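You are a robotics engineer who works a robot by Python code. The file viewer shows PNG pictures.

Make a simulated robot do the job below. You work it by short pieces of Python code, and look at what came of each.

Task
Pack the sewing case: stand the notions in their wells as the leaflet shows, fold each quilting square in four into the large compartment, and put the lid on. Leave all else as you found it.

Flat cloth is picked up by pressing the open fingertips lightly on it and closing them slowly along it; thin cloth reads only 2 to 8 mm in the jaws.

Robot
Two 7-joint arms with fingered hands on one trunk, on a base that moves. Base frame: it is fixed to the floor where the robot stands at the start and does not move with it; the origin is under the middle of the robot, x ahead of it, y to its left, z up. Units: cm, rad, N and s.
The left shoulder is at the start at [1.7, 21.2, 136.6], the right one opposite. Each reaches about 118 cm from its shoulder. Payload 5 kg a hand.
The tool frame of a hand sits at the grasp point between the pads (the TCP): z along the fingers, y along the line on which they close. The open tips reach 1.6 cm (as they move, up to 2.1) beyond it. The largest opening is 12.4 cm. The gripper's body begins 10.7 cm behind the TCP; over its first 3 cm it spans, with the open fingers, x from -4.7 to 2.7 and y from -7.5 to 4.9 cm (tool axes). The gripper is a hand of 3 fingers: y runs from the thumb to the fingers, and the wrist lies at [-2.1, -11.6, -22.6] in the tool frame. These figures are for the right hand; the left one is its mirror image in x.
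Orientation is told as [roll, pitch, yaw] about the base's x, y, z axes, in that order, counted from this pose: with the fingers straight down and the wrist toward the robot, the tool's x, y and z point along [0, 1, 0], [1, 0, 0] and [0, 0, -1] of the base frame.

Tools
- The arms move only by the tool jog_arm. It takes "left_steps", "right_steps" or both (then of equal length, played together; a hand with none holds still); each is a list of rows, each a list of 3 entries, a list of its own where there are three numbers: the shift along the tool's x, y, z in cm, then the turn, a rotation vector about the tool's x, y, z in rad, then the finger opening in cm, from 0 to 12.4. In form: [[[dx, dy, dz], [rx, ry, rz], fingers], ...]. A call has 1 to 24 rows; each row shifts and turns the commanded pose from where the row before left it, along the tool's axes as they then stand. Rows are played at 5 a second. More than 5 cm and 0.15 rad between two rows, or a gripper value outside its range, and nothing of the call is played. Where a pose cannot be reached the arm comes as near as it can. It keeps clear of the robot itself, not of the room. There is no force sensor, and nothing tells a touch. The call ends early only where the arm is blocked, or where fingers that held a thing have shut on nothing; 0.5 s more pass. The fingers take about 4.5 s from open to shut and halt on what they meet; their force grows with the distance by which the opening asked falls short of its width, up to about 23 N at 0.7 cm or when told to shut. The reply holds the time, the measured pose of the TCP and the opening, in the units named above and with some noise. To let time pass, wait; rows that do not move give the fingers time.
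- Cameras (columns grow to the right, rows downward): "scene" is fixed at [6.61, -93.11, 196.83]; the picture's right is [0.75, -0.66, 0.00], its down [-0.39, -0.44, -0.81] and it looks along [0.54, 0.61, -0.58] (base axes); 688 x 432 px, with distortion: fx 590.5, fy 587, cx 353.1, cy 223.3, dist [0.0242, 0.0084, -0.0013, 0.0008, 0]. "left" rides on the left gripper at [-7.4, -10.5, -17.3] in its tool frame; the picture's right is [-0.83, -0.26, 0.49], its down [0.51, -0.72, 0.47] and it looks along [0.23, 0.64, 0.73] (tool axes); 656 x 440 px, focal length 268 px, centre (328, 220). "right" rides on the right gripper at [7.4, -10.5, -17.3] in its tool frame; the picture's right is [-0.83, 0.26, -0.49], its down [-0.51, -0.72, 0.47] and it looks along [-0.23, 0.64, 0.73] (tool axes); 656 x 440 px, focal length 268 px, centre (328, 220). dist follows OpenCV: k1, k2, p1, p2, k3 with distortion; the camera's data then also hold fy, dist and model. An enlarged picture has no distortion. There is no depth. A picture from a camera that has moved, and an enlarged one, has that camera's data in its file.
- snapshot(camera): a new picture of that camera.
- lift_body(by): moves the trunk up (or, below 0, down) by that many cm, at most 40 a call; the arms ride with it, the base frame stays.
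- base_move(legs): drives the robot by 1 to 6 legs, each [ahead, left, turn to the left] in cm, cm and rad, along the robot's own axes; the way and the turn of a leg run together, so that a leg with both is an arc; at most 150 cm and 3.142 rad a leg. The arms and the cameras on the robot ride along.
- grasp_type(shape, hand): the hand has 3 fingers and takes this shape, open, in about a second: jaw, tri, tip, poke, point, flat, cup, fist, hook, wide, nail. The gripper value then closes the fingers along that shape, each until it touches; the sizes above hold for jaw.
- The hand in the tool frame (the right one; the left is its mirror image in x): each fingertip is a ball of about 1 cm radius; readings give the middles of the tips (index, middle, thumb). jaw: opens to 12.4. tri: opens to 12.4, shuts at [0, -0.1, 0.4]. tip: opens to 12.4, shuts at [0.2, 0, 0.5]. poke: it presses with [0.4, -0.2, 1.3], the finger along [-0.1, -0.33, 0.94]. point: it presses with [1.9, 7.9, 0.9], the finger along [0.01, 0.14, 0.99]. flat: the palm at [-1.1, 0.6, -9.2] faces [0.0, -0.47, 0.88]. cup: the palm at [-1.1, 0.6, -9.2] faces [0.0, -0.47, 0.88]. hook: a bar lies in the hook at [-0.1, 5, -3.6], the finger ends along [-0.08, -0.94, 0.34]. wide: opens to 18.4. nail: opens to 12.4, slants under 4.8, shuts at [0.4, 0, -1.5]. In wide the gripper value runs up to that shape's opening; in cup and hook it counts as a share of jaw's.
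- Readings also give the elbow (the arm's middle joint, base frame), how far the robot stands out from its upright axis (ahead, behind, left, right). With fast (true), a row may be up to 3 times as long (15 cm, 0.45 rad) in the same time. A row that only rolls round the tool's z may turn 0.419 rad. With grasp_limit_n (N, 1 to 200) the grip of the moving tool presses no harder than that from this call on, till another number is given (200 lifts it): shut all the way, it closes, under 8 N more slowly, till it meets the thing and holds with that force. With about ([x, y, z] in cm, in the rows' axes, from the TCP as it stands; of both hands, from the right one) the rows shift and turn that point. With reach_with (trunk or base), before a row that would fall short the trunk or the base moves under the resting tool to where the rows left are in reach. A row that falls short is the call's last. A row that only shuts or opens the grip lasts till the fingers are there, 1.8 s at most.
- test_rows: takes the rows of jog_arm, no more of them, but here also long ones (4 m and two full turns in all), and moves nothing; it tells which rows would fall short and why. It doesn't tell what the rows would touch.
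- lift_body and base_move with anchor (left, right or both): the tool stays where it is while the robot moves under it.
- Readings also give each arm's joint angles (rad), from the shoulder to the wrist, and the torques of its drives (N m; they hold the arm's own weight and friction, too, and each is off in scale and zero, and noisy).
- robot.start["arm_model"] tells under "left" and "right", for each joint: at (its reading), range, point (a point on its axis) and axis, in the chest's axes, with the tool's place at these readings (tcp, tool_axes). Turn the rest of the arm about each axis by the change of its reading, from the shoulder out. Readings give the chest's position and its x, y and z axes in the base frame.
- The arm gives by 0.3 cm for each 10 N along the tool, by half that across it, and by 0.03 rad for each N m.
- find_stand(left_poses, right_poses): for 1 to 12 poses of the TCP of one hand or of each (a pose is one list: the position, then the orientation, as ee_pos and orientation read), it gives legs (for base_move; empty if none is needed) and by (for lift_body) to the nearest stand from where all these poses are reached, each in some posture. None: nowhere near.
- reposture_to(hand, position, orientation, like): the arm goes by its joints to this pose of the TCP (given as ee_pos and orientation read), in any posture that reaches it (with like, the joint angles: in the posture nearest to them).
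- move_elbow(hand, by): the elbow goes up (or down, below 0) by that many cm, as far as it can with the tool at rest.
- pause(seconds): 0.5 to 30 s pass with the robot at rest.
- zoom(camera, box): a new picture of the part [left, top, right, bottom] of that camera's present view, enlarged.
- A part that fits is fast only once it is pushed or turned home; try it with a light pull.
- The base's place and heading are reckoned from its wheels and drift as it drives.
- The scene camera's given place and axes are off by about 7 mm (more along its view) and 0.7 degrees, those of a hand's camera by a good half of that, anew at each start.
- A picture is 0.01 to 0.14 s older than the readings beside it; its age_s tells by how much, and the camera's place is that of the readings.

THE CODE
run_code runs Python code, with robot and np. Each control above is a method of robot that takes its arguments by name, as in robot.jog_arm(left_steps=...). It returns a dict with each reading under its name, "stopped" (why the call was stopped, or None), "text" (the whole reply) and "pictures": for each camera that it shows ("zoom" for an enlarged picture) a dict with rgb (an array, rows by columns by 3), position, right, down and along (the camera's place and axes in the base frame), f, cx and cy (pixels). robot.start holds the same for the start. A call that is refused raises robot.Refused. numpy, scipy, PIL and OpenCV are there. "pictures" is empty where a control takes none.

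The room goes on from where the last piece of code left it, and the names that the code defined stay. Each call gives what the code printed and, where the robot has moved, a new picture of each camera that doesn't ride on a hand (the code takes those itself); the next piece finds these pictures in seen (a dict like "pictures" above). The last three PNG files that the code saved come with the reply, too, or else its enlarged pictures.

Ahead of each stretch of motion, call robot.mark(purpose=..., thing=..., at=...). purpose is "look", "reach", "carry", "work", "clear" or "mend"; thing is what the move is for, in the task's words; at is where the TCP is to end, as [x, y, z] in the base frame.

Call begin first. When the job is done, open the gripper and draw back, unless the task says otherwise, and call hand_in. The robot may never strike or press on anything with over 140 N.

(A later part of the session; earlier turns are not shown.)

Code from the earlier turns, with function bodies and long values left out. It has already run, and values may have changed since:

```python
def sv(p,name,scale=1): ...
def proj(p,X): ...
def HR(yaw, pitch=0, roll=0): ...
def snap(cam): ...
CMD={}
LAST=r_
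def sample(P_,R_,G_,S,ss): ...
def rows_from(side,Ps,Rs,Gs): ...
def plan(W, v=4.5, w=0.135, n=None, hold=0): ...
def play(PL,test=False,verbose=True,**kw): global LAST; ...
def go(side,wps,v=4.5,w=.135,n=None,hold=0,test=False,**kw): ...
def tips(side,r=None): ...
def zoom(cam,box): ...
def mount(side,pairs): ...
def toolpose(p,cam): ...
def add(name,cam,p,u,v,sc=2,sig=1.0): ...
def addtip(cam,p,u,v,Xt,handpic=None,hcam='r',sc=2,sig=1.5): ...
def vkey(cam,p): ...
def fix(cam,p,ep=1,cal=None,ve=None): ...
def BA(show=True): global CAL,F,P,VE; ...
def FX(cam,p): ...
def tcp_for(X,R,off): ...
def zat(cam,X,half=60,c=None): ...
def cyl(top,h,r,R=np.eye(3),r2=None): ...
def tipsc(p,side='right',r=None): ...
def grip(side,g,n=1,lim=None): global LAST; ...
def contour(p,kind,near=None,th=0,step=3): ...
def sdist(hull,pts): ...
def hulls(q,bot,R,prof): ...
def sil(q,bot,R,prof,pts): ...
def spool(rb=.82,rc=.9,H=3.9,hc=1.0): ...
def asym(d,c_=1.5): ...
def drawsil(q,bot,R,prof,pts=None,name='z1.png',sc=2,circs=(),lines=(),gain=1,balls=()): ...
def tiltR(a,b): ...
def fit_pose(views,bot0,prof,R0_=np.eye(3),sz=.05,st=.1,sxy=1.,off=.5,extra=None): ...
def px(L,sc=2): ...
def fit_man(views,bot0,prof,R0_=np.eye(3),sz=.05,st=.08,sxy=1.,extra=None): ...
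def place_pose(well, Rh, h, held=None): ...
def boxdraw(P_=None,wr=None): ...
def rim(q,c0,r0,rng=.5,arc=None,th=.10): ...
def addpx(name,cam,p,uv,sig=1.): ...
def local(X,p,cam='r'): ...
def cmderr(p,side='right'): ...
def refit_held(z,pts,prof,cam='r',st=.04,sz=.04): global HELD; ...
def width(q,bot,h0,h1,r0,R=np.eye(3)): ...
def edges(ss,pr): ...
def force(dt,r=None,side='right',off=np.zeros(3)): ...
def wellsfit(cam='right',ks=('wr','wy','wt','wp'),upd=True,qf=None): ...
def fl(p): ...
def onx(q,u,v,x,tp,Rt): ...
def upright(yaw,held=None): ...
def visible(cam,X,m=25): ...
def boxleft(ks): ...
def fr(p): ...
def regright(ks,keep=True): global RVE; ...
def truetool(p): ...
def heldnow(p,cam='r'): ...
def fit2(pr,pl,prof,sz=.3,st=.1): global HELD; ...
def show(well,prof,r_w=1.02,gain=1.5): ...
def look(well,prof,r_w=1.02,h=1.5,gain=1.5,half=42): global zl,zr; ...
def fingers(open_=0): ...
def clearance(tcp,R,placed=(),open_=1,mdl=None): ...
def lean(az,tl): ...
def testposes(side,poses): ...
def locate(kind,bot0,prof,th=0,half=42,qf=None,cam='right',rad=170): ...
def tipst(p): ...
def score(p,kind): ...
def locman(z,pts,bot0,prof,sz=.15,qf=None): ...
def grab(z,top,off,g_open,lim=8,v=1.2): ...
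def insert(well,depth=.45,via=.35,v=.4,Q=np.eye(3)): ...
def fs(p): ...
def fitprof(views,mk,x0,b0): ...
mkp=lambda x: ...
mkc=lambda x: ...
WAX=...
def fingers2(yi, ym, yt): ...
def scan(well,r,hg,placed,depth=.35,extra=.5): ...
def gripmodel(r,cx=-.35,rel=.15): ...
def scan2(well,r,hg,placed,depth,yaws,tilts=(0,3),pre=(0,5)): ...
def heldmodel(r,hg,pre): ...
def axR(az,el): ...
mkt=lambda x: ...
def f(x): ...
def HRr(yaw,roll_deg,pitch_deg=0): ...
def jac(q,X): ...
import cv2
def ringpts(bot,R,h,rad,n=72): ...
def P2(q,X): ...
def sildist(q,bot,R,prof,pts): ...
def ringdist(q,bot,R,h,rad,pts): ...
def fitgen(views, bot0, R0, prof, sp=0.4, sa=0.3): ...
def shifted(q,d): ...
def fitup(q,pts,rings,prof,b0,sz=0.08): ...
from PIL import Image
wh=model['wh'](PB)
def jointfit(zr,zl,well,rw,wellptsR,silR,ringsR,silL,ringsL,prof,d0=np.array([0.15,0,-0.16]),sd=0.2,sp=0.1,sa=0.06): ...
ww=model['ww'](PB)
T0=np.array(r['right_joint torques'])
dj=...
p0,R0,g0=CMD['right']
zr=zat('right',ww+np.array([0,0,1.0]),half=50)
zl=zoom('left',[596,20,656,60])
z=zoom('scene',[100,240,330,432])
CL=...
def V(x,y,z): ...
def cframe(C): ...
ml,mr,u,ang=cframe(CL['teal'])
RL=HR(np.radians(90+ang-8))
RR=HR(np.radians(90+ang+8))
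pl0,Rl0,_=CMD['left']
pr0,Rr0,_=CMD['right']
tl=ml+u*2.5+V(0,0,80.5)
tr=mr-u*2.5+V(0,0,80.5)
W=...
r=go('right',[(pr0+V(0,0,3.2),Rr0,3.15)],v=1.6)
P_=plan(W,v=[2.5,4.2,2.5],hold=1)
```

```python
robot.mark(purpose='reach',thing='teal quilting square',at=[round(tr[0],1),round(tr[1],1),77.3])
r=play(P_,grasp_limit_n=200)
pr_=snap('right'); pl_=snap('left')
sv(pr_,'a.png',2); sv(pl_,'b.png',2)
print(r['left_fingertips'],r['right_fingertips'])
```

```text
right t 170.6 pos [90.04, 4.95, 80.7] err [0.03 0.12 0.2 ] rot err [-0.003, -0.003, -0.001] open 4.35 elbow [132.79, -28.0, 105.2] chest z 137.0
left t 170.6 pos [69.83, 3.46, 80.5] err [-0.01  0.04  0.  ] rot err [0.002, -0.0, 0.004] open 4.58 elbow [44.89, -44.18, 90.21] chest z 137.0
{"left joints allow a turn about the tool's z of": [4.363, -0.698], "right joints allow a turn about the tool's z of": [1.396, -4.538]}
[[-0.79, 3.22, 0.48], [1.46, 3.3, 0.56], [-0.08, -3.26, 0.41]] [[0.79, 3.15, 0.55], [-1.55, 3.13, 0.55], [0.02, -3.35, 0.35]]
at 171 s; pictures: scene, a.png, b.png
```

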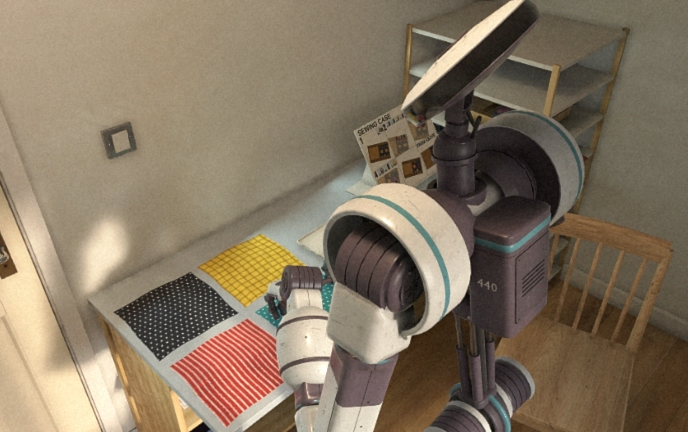

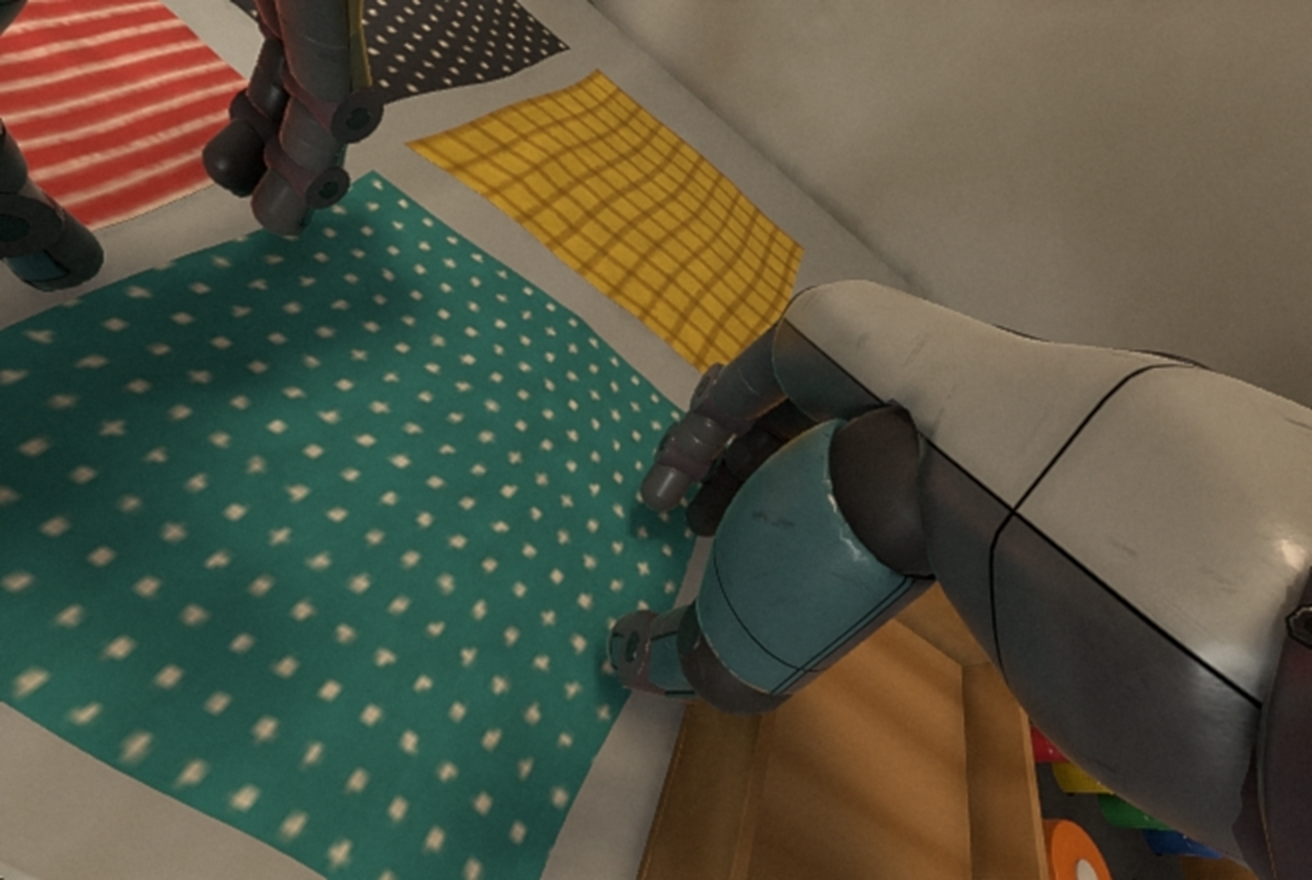

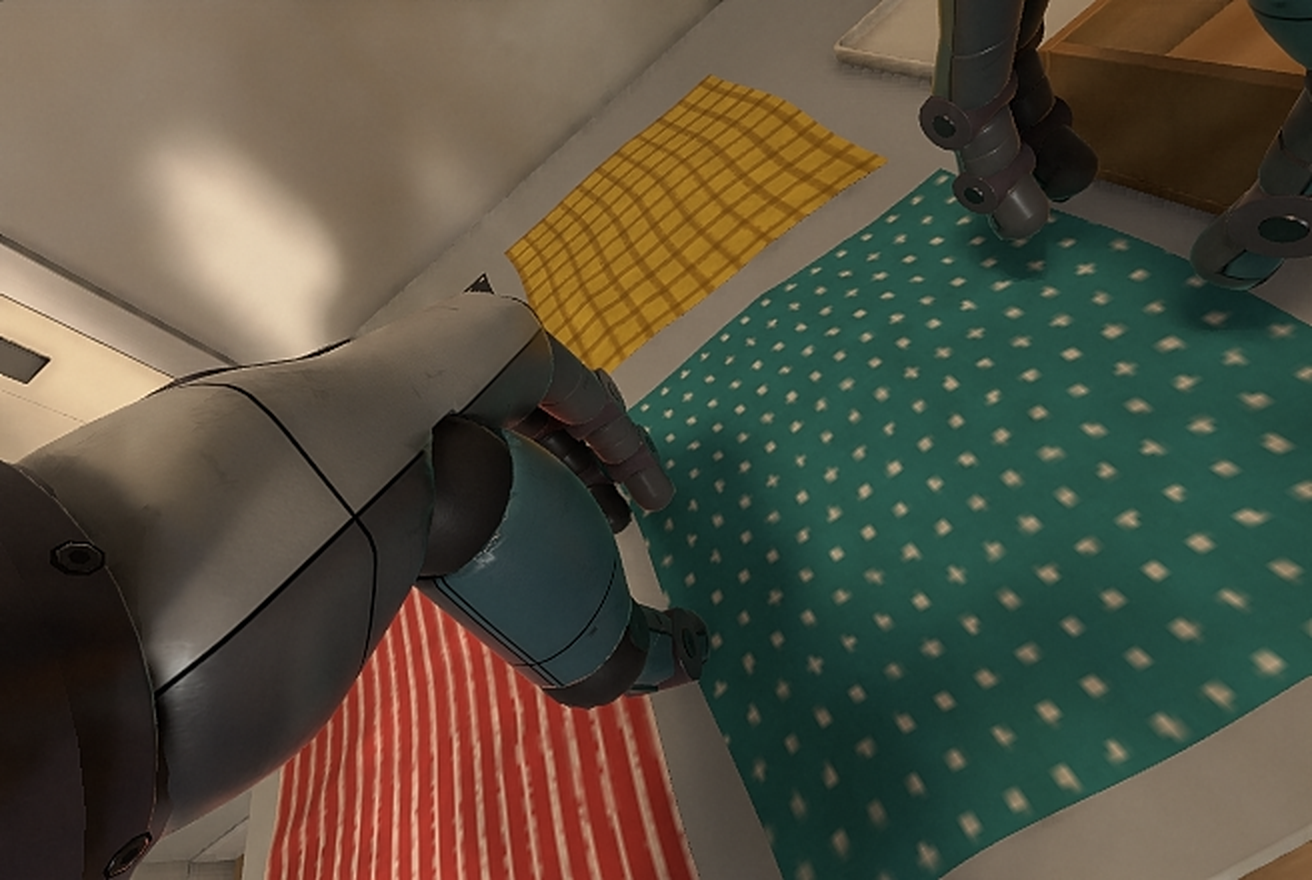

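```python
def orth2(qs,z,x0,x1,y0,y1,s=20,gain=1.5,marks=(),polys=(),name='a.png',grid=5,mode='h'):
    ims=[]
    xs=np.arange(x0,x1,1/s)+0.5/s; ys=np.arange(y1,y0,-1/s)-0.5/s
    X,Y=np.meshgrid(xs,ys); P=np.stack([X.ravel(),Y.ravel(),np.full(X.size,z)],1)
    for q in qs:
        uv=np.array(proj(q,P)).reshape(X.shape+(2,)).astype(np.float32)
        dep=((P-np.array(q['position']))@np.array(q['along'])).reshape(X.shape)
        uv[dep<1]=-10
        im=cv2.remap(np.ascontiguousarray(q['rgb']),uv[...,0],uv[...,1],cv2.INTER_CUBIC)
        im=(255*(im/255.)**(1/gain)).astype(np.uint8)
        T=lambda p:(int(round((p[0]-x0)*s)),int(round((y1-p[1])*s)))
        ov=im.copy()
        for gx in np.arange(np.ceil(x0/grid)*grid,x1,grid):
            cv2.line(ov,T((gx,y0)),T((gx,y1)),(255,255,255),1)
        for gy in np.arange(np.ceil(y0/grid)*grid,y1,grid):
            cv2.line(ov,T((x0,gy)),T((x1,gy)),(255,255,255),1)
        im=cv2.addWeighted(ov,0.3,im,0.7,0)
        for gx in np.arange(np.ceil(x0/grid)*grid,x1,grid): cv2.putText(im,'%g'%gx,(T((gx,0))[0]+2,12),0,0.42,(255,255,0),1)
        for gy in np.arange(np.ceil(y0/grid)*grid,y1,grid): cv2.putText(im,'%g'%gy,(2,T((0,gy))[1]-2),0,0.42,(255,255,0),1)
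        for pl in polys: cv2.polylines(im,[np.array([T(p) for p in pl],np.int32)],True,(255,0,255),1)
        for m in marks: cv2.circle(im,T(m),4,(255,0,0),-1)
        ims.append(im)
    Image.fromarray(np.hstack(ims) if mode=='h' else np.vstack(ims)).save(name)
def tips(r,side):
    p=np.array(r[side+'_ee_pos']); R=CMD[side][1]
    return [p+R@np.array(t) for t in r[side+'_fingertips']]
orth2([fix('l',pl_),fix('r',pr_)],75.8,63,97,-13,21,s=20,marks=tips(r,'left')+tips(r,'right'),polys=[CL['teal'],[ml[:2],mr[:2]]])
```

```text
at 171 s; pictures: a.png
```

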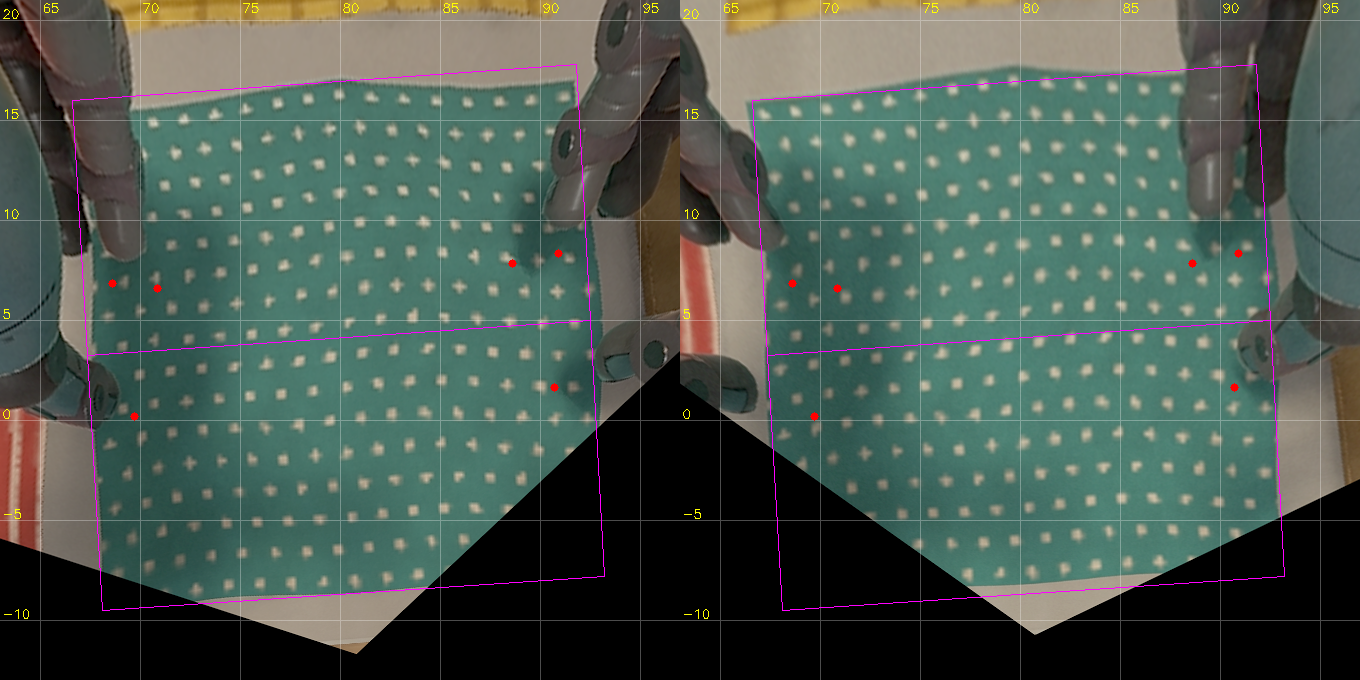

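```python
def both(pl,pr,g=None,Rl=None,Rr=None,**kw):
    W={}
    if pl is not None: W['left']=[(pl,CMD['left'][1] if Rl is None else Rl,CMD['left'][2] if g is None else g)]
    if pr is not None: W['right']=[(pr,CMD['right'][1] if Rr is None else Rr,CMD['right'][2] if g is None else g)]
    v=kw.pop('v',2); n=kw.pop('n',None); hold=kw.pop('hold',0)
    return play(plan(W,v=v,n=n,hold=hold),**kw)
def TQ(r): return {s:np.array(r[s+'_joint torques']) for s in ('left','right')}
def FF(r,T):
    return {s:np.round(force(np.array(r[s+'_joint torques'])-T[s],r,side=s)[0],1) for s in ('left','right')}
tl=CMD['left'][0]+V(0,-0.4,0); tr=CMD['right'][0]+V(0,-0.1,0)
tl[2]=78.0; tr[2]=77.9
r=both(tl,tr,v=1.3); TB=TQ(r)
tl[2]=77.35; tr[2]=77.25
r=both(tl,tr,v=0.35); print(FF(r,TB),r['left_fingertips'],r['right_fingertips'])
```

```text
left t 171.7 pos [69.89, 3.1, 78.01] err [0.05 0.08 0.01] rot err [0.002, -0.002, 0.004] open 4.58 elbow [44.9, -45.3, 90.22] chest z 137.01
right t 171.7 pos [90.0, 4.82, 78.1] err [-0.01  0.09  0.2 ] rot err [-0.003, -0.003, -0.001] open 4.35 elbow [132.31, -28.8, 104.41] chest z 137.01
{"left joints allow a turn about the tool's z of": [4.538, -0.524], "right joints allow a turn about the tool's z of": [1.396, -4.538]}
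left t 172.5 pos [69.9, 3.05, 77.38] err [0.06 0.03 0.03] rot err [-0.0, -0.002, 0.004] open 4.58 elbow [44.9, -45.51, 90.23] chest z 137.01
right t 172.5 pos [90.02, 4.82, 77.43] err [0.01 0.09 0.18] rot err [-0.003, -0.003, -0.001] open 4.35 elbow [132.09, -28.89, 104.21] chest z 137.01
{"left joints allow a turn about the tool's z of": [4.712, -0.524], "right joints allow a turn about the tool's z of": [1.571, -4.538]}
{'left': array([-0.2,  0.2,  1.2]), 'right': array([-1. ,  2.1, -2.1])} [[-0.79, 3.22, 0.48], [1.46, 3.3, 0.56], [-0.08, -3.26, 0.41]] [[0.79, 3.15, 0.55], [-1.55, 3.13, 0.55], [0.02, -3.35, 0.35]]
at 173 s; pictures: scene
```

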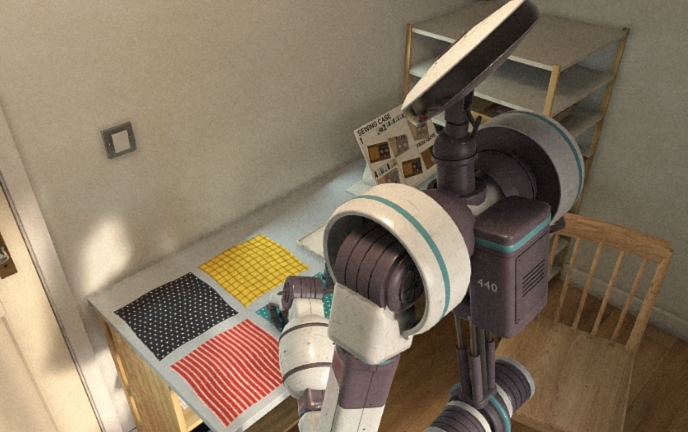

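```python
def cross(half=70,gain=1.5):
    global zr,zl
    pl=np.array(LAST['left_ee_pos']); pr=np.array(LAST['right_ee_pos'])
    zr=zat('right',pl-V(0,0,1),half=half); zl=zat('left',pr-V(0,0,1),half=half)
    svg(zr,'a.png',gain); svg(zl,'b.png',gain)
def svg(p,name,gain=1.5,sc=2):
    im=(255*(p['rgb']/255.)**(1/gain)).astype(np.uint8)
    Image.fromarray(im).resize((im.shape[1]*sc,im.shape[0]*sc),Image.BICUBIC).save(name)
cross()
```

```text
at 173 s; pictures: a.png, b.png
```

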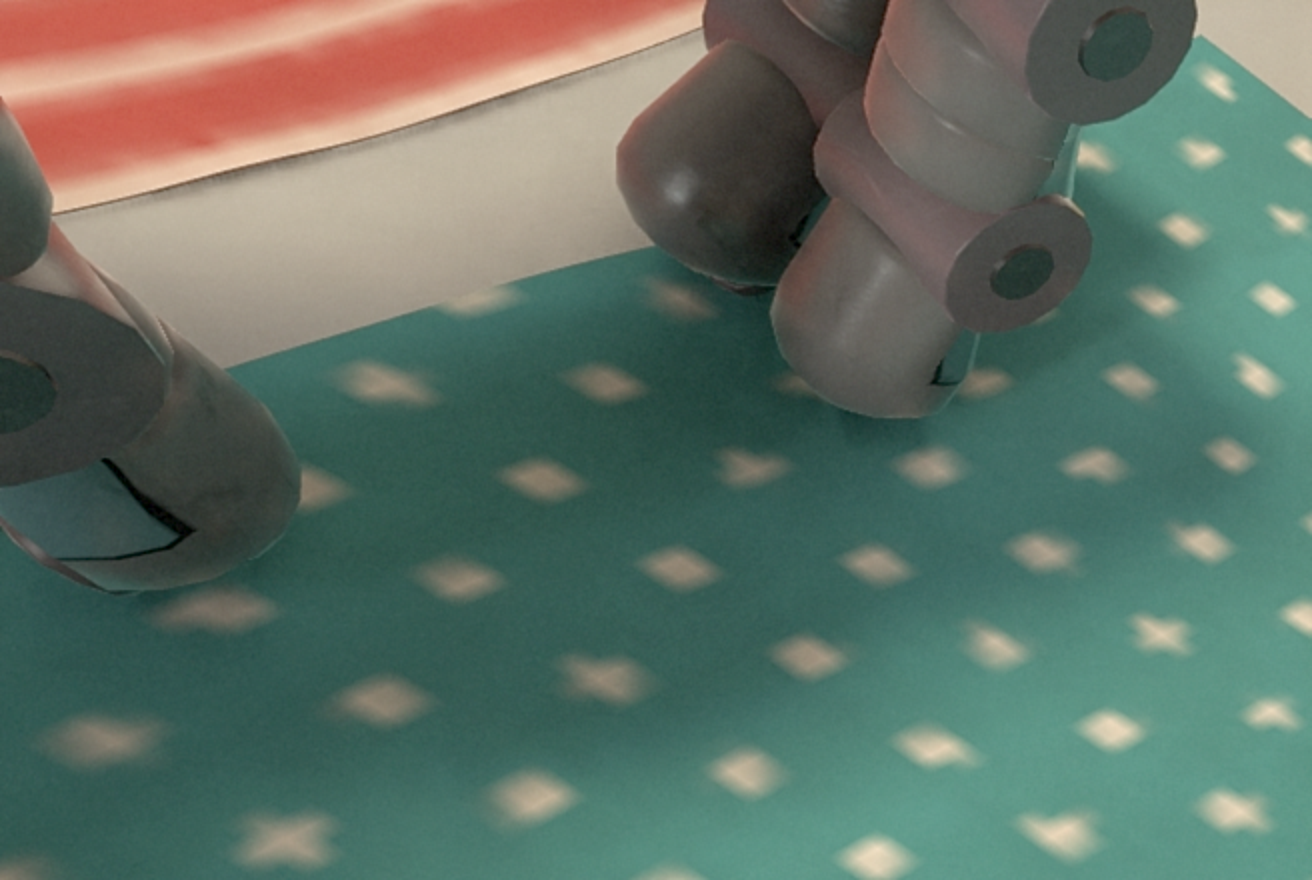

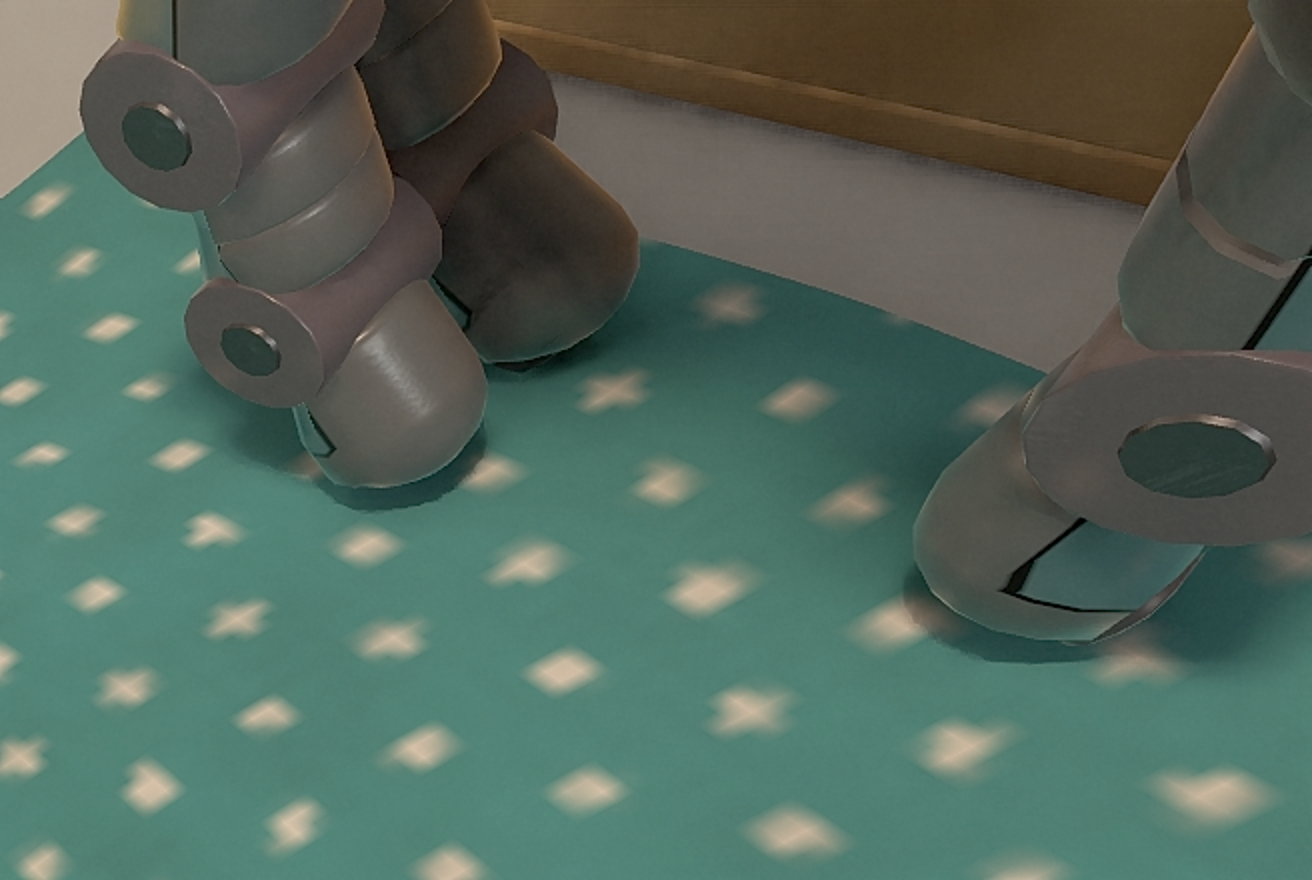

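```python
tl[2]=77.05; tr[2]=76.92
r=both(tl,tr,v=0.35); print(FF(r,TB),r['left_fingertips'],r['right_fingertips'])
```

```text
left t 173.2 pos [69.92, 3.04, 77.35] err [0.08 0.02 0.3 ] rot err [-0.0, -0.003, 0.003] open 4.62 elbow [44.9, -45.51, 90.23] chest z 137.03
right t 173.2 pos [90.0, 4.81, 77.4] err [-0.01  0.08  0.48] rot err [-0.002, -0.0, -0.001] open 4.42 elbow [132.08, -29.0, 104.2] chest z 137.03
{"left joints allow a turn about the tool's z of": [4.712, -0.524], "right joints allow a turn about the tool's z of": [1.571, -4.538]}
{'left': array([-1. ,  0.8,  7.3]), 'right': array([ 0.6,  0.3, 10.7])} [[-0.79, 3.22, 0.48], [1.46, 3.3, 0.56], [-0.06, -3.32, 0.29]] [[0.79, 3.15, 0.55], [-1.64, 3.09, 0.56], [0.02, -3.35, 0.35]]
at 173 s; pictures: scene
```

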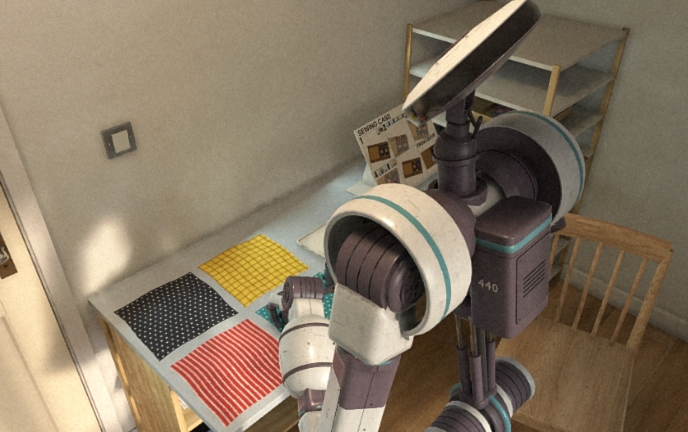

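```python
robot.mark(purpose='work',thing='teal quilting square',at=[round(tr[0],1),round(tr[1],1),77.3])
tl[2]=77.13; tr[2]=77.05
r=both(tl,tr,g=0,n=[10],hold=2)
print(FF(r,TB),r['left_fingertips'],r['right_fingertips'])
cross(half=80)
```

```text
Traceback (most recent call last):
  File "code129", line 3, in <module>
    r=both(tl,tr,g=0,n=[10],hold=2)
  File "code126", line 6, in both
    return play(plan(W,v=v,n=n,hold=hold),**kw)
                ~~~~^^^^^^^^^^^^^^^^^^^^^
  File "code16", line 38, in plan
    N=max(int(np.ceil(tot-1e-6)),n or 1); st=np.ones(N)
TypeError: '>' not supported between instances of 'list' and 'int'
at 173 s; pictures: none, as the robot has not moved
```

```python
print(CMD['left'][0],CMD['right'][0],CMD['left'][2])
r=both(tl,tr,g=0,n=10,hold=2)
print(FF(r,TB),r['left_fingertips'],r['right_fingertips'])
cross(half=80)
```

```text
[69.84  3.02 77.05] [90.01  4.73 76.92] 4.5
left t 177.1 pos [69.84, 3.04, 77.23] err [-0.    0.02  0.1 ] rot err [0.003, -0.002, 0.004] open 0.65 elbow [44.92, -45.62, 90.19] chest z 137.02
right t 177.1 pos [90.01, 4.8, 77.34] err [0.   0.07 0.29] rot err [0.0, 0.0, -0.002] open 0.6 elbow [132.08, -28.99, 104.08] chest z 137.02
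{"left joints allow a turn about the tool's z of": [4.712, -0.524], "right joints allow a turn about the tool's z of": [1.571, -4.538]}
{'left': array([-0.9,  0.7,  2.6]), 'right': array([0.1, 0.5, 5.8])} [[-0.89, 1.0, 0.25], [1.55, 0.78, 0.2], [-0.04, -0.04, -0.14]] [[0.84, 1.13, 0.39], [-1.54, 0.89, 0.28], [-0.04, -0.52, 0.13]]
at 177 s; pictures: scene, a.png, b.png
```

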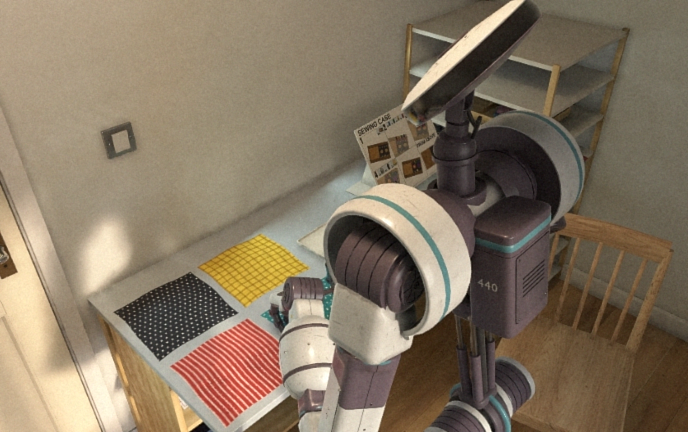

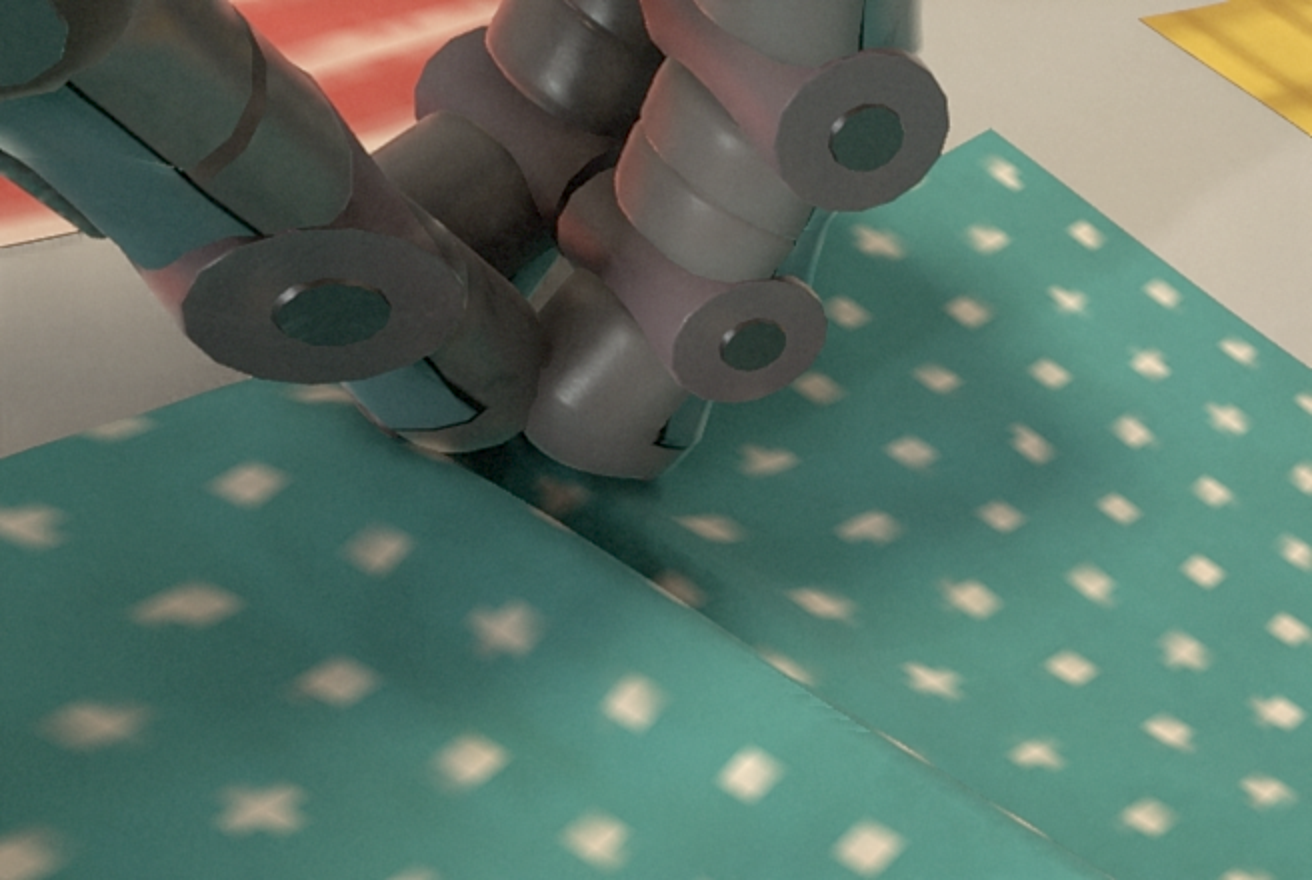

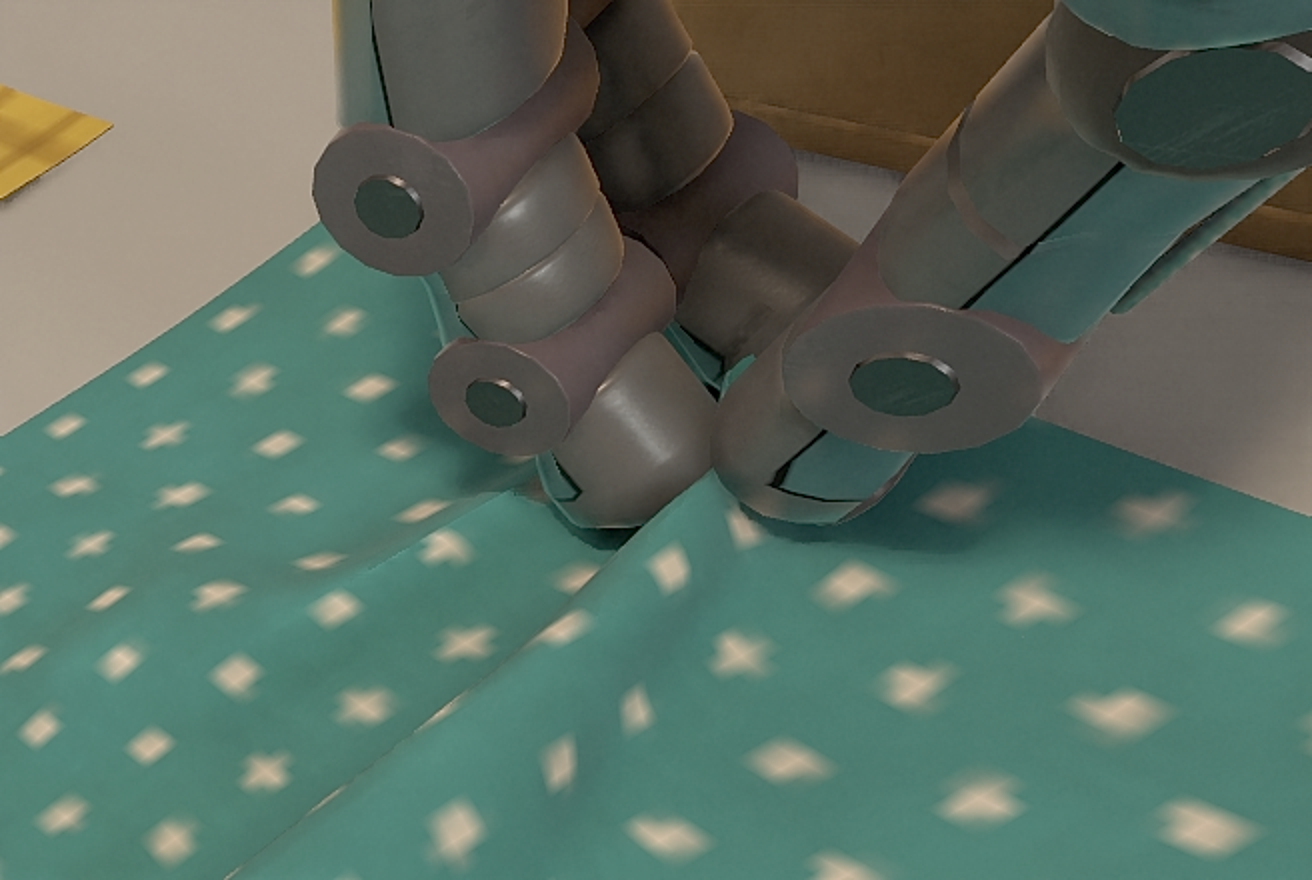

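```python
pr_=snap('right'); pl_=snap('left')
svg(pr_,'a.png'); svg(pl_,'b.png')
z=zat('scene',V(70,3,77),half=25); svg(z,'c.png',1.2)
```

```text
at 177 s; pictures: a.png, b.png, c.png
```

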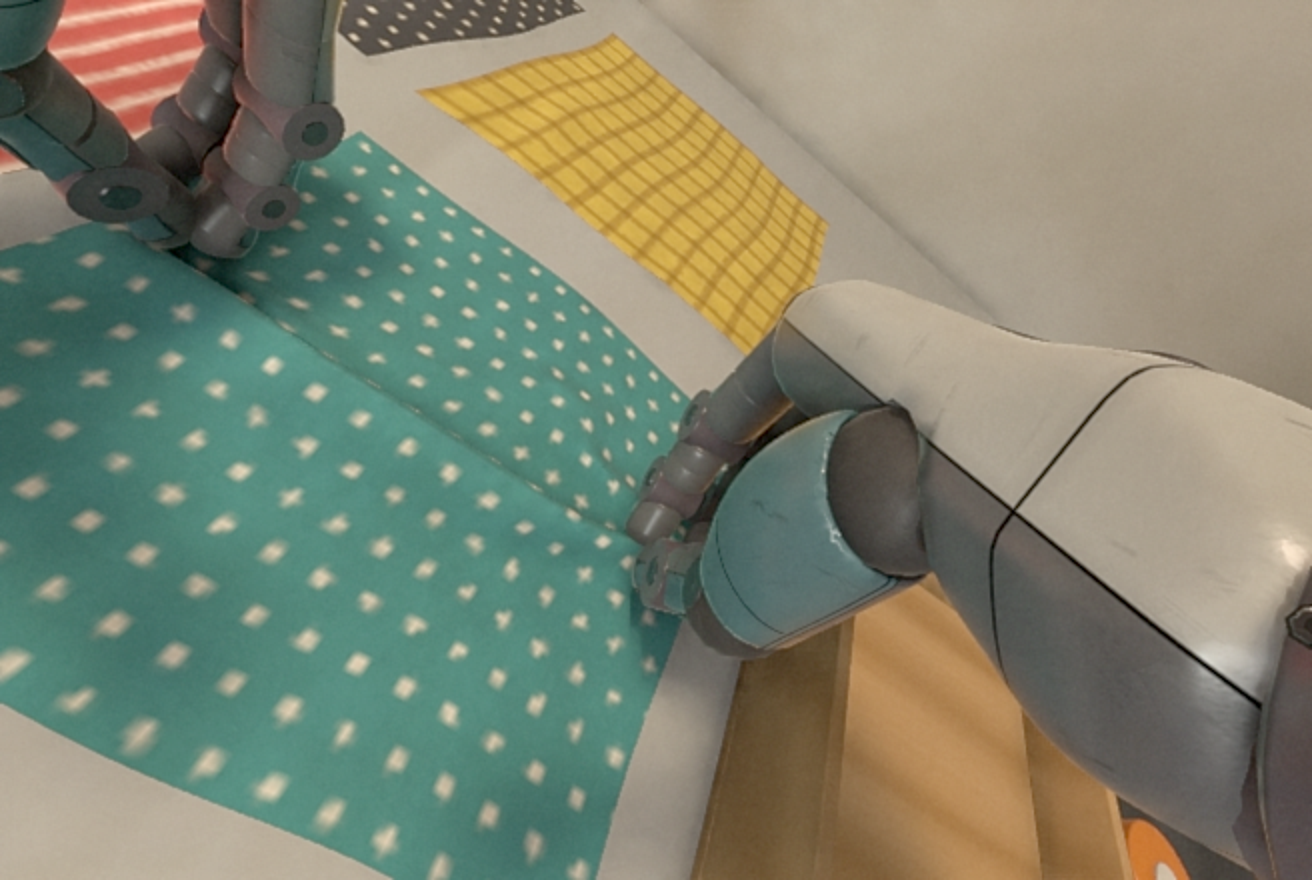

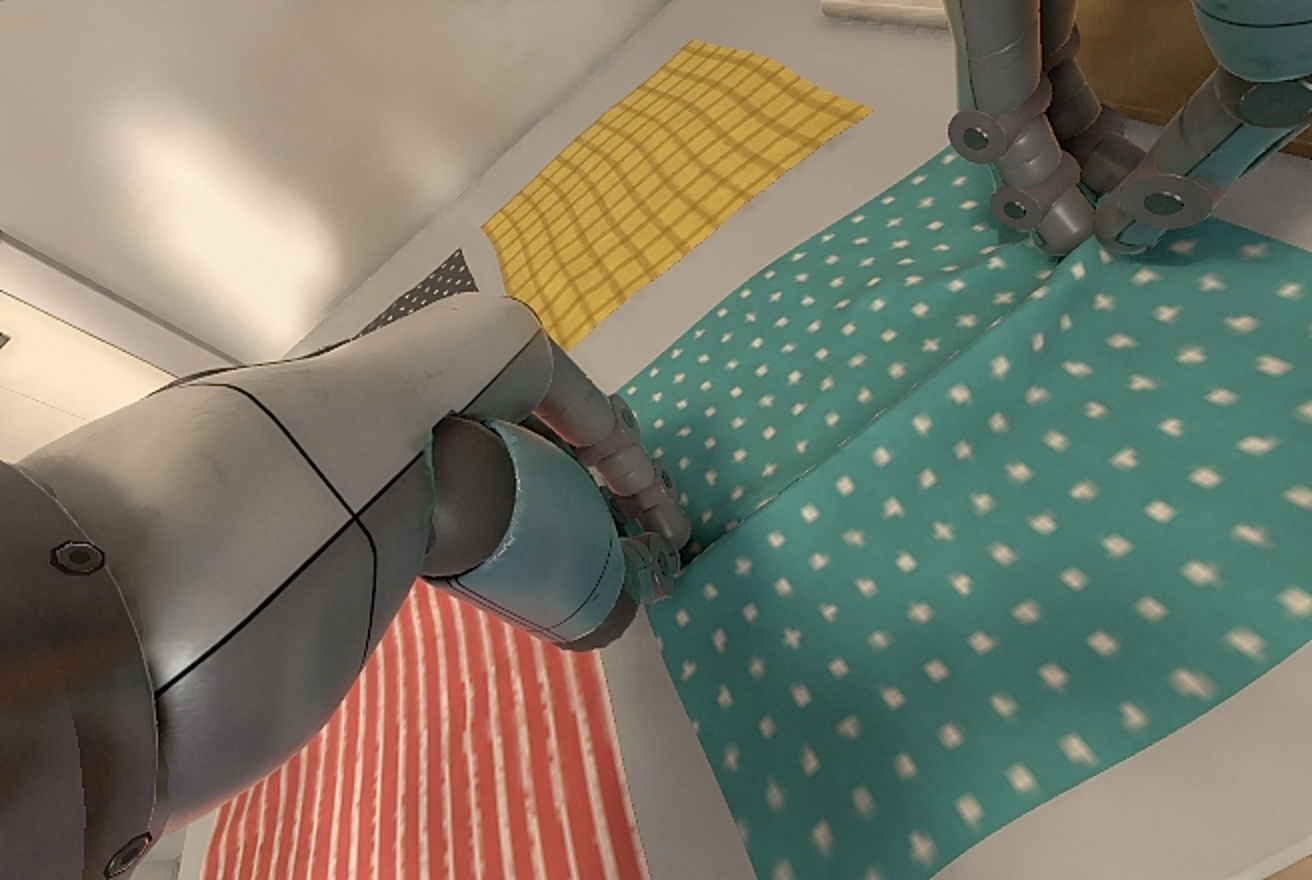

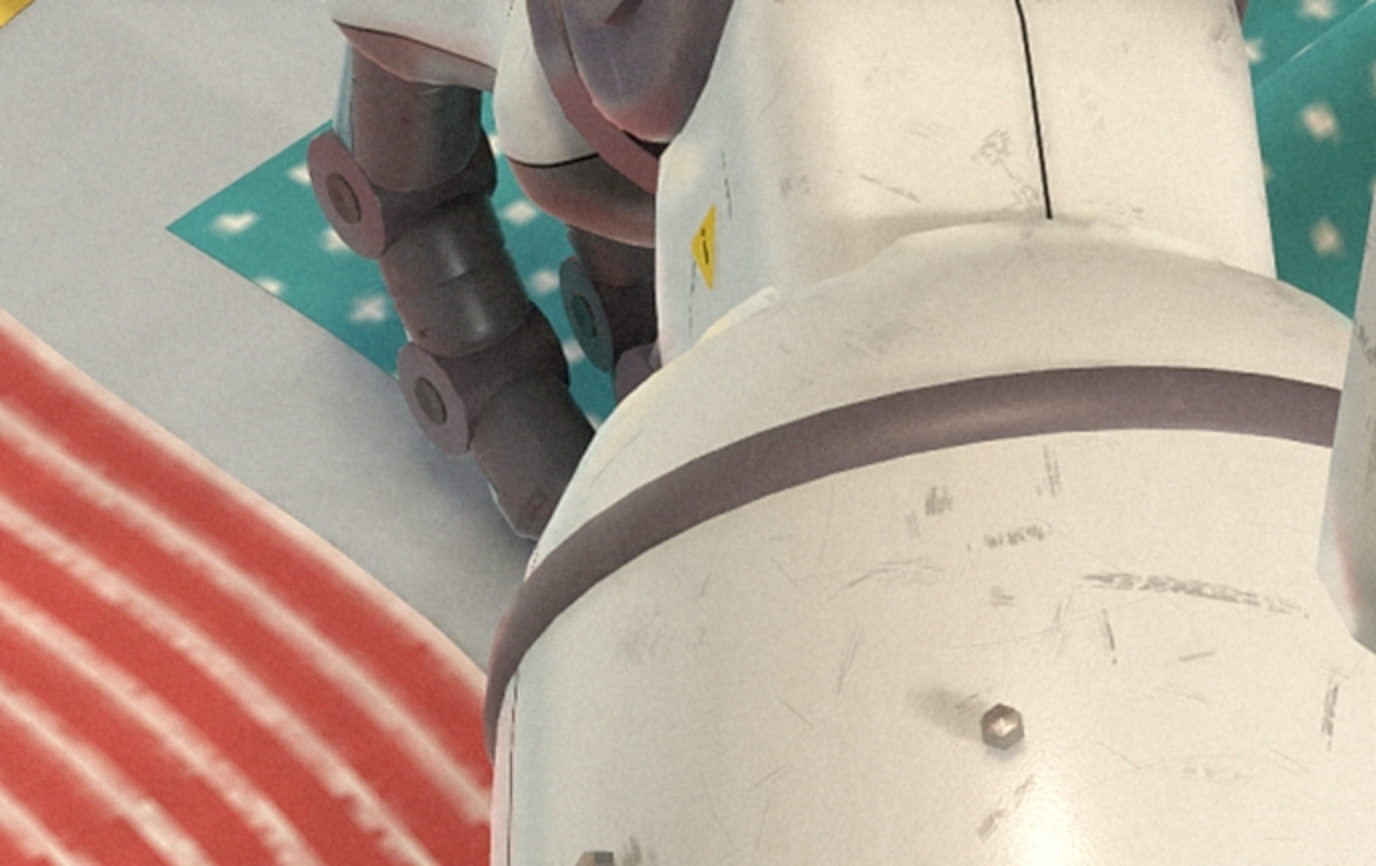

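```python
robot.mark(purpose='work',thing='teal quilting square',at=[round(tr[0],1),round(tr[1],1),90])
r=both(tl+V(0,0,3),tr+V(0,0,3),g=0,v=1.0)
print(r['left_fingertips'],r['right_fingertips'],r['stopped'])
cross(half=100)
```

```text
left t 178.5 pos [69.89, 3.16, 80.14] err [0.05 0.14 0.01] rot err [0.002, -0.0, 0.002] open 0.0 elbow [44.99, -44.69, 90.09] chest z 137.0
right t 178.5 pos [90.05, 4.84, 80.2] err [0.04 0.11 0.15] rot err [-0.003, -0.003, -0.002] open 0.57 elbow [132.79, -28.19, 105.11] chest z 137.0
{"left joints allow a turn about the tool's z of": [4.538, -0.698], "right joints allow a turn about the tool's z of": [1.396, -4.538], 'stopped in row 4 (left hand)': 'the held thing left the tool; the commanded pose is now the measured one'}
STOPPED stopped in row 4 (left hand): the held thing left the tool; the commanded pose is now the measured one
t: 178.5
left_ee_pos: [69.89, 3.16, 80.14]
left_orientation: [0.0, -0.002, 1.503]
left_opening: 0.0
left_shape: jaw
left_fingertips: [[-0.85, 0.83, 0.47], [1.41, 0.73, 0.42], [-0.06, -0.69, 0.27]]
left_joint angles: [0.131, 0.284, -0.536, 2.138, -0.063, -1.36, 0.469]
left_joint torques: [10.06, 0.8, 4.97, 13.45, -0.46, 0.8, 0.02]
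left_elbow: [44.99, -44.69, 90.09]
right_ee_pos: [90.05, 4.84, 80.2]
right_orientation: [-0.002, 0.003, 1.778]
right_opening: 0.57
right_shape: jaw
right_fingertips: [[0.84, 1.13, 0.39], [-1.52, 0.9, 0.22], [-0.04, -0.52, 0.13]]
right_joint angles: [0.408, 0.873, -0.881, 2.187, 0.18, -1.194, 0.991]
right_joint torques: [15.98, 15.73, 15.01, 16.09, -0.65, 0.5, 0.51]
right_elbow: [132.79, -28.19, 105.11]
left joints allow a turn about the tool's z of: [4.538, -0.698]
right joints allow a turn about the tool's z of: [1.396, -4.538]
trunk travel left (down, up): [-54.9, 1.5]
robot x, y, heading: [77.89, -44.78, 1.665]
stands out: [55.0, 26.0, 41.0, 65.0]
chest position: [77.95, -44.61, 137.0]
chest axes: [[-0.0858, 0.9801, -0.179], [-0.9962, -0.0872, 0.0001], [-0.0155, 0.1784, 0.9838]]
stopped in row 4 (left hand): the held thing left the tool; the commanded pose is now the measured one
Traceback (most recent call last):
  File "code132", line 2, in <module>
    r=both(tl+V(0,0,3),tr+V(0,0,3),g=0,v=1.0)
  File "code126", line 6, in both
    return play(plan(W,v=v,n=n,hold=hold),**kw)
  File "code16", line 62, in play
    print('STOPPED',r['stopped']); print(r['text']); raise RuntimeError('motion fell short')
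                                                     ^^^^^^^^^^^^^^^^^^^^^^^^^^^^^^^^^^^^^^^
RuntimeError: motion fell short
at 179 s; pictures: scene
```

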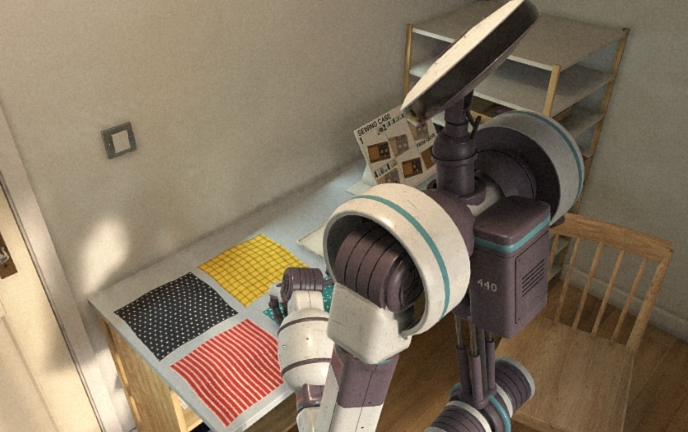

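```python
print(CMD['left'][0],CMD['right'][0],LAST['left_ee_pos'])
cross(half=100)
pl_=snap('left'); svg(pl_,'c.png')
```

```text
[69.84  3.02 80.13] [90.01  4.73 80.05] [69.89, 3.16, 80.14]
at 180 s; pictures: a.png, b.png, c.png
```

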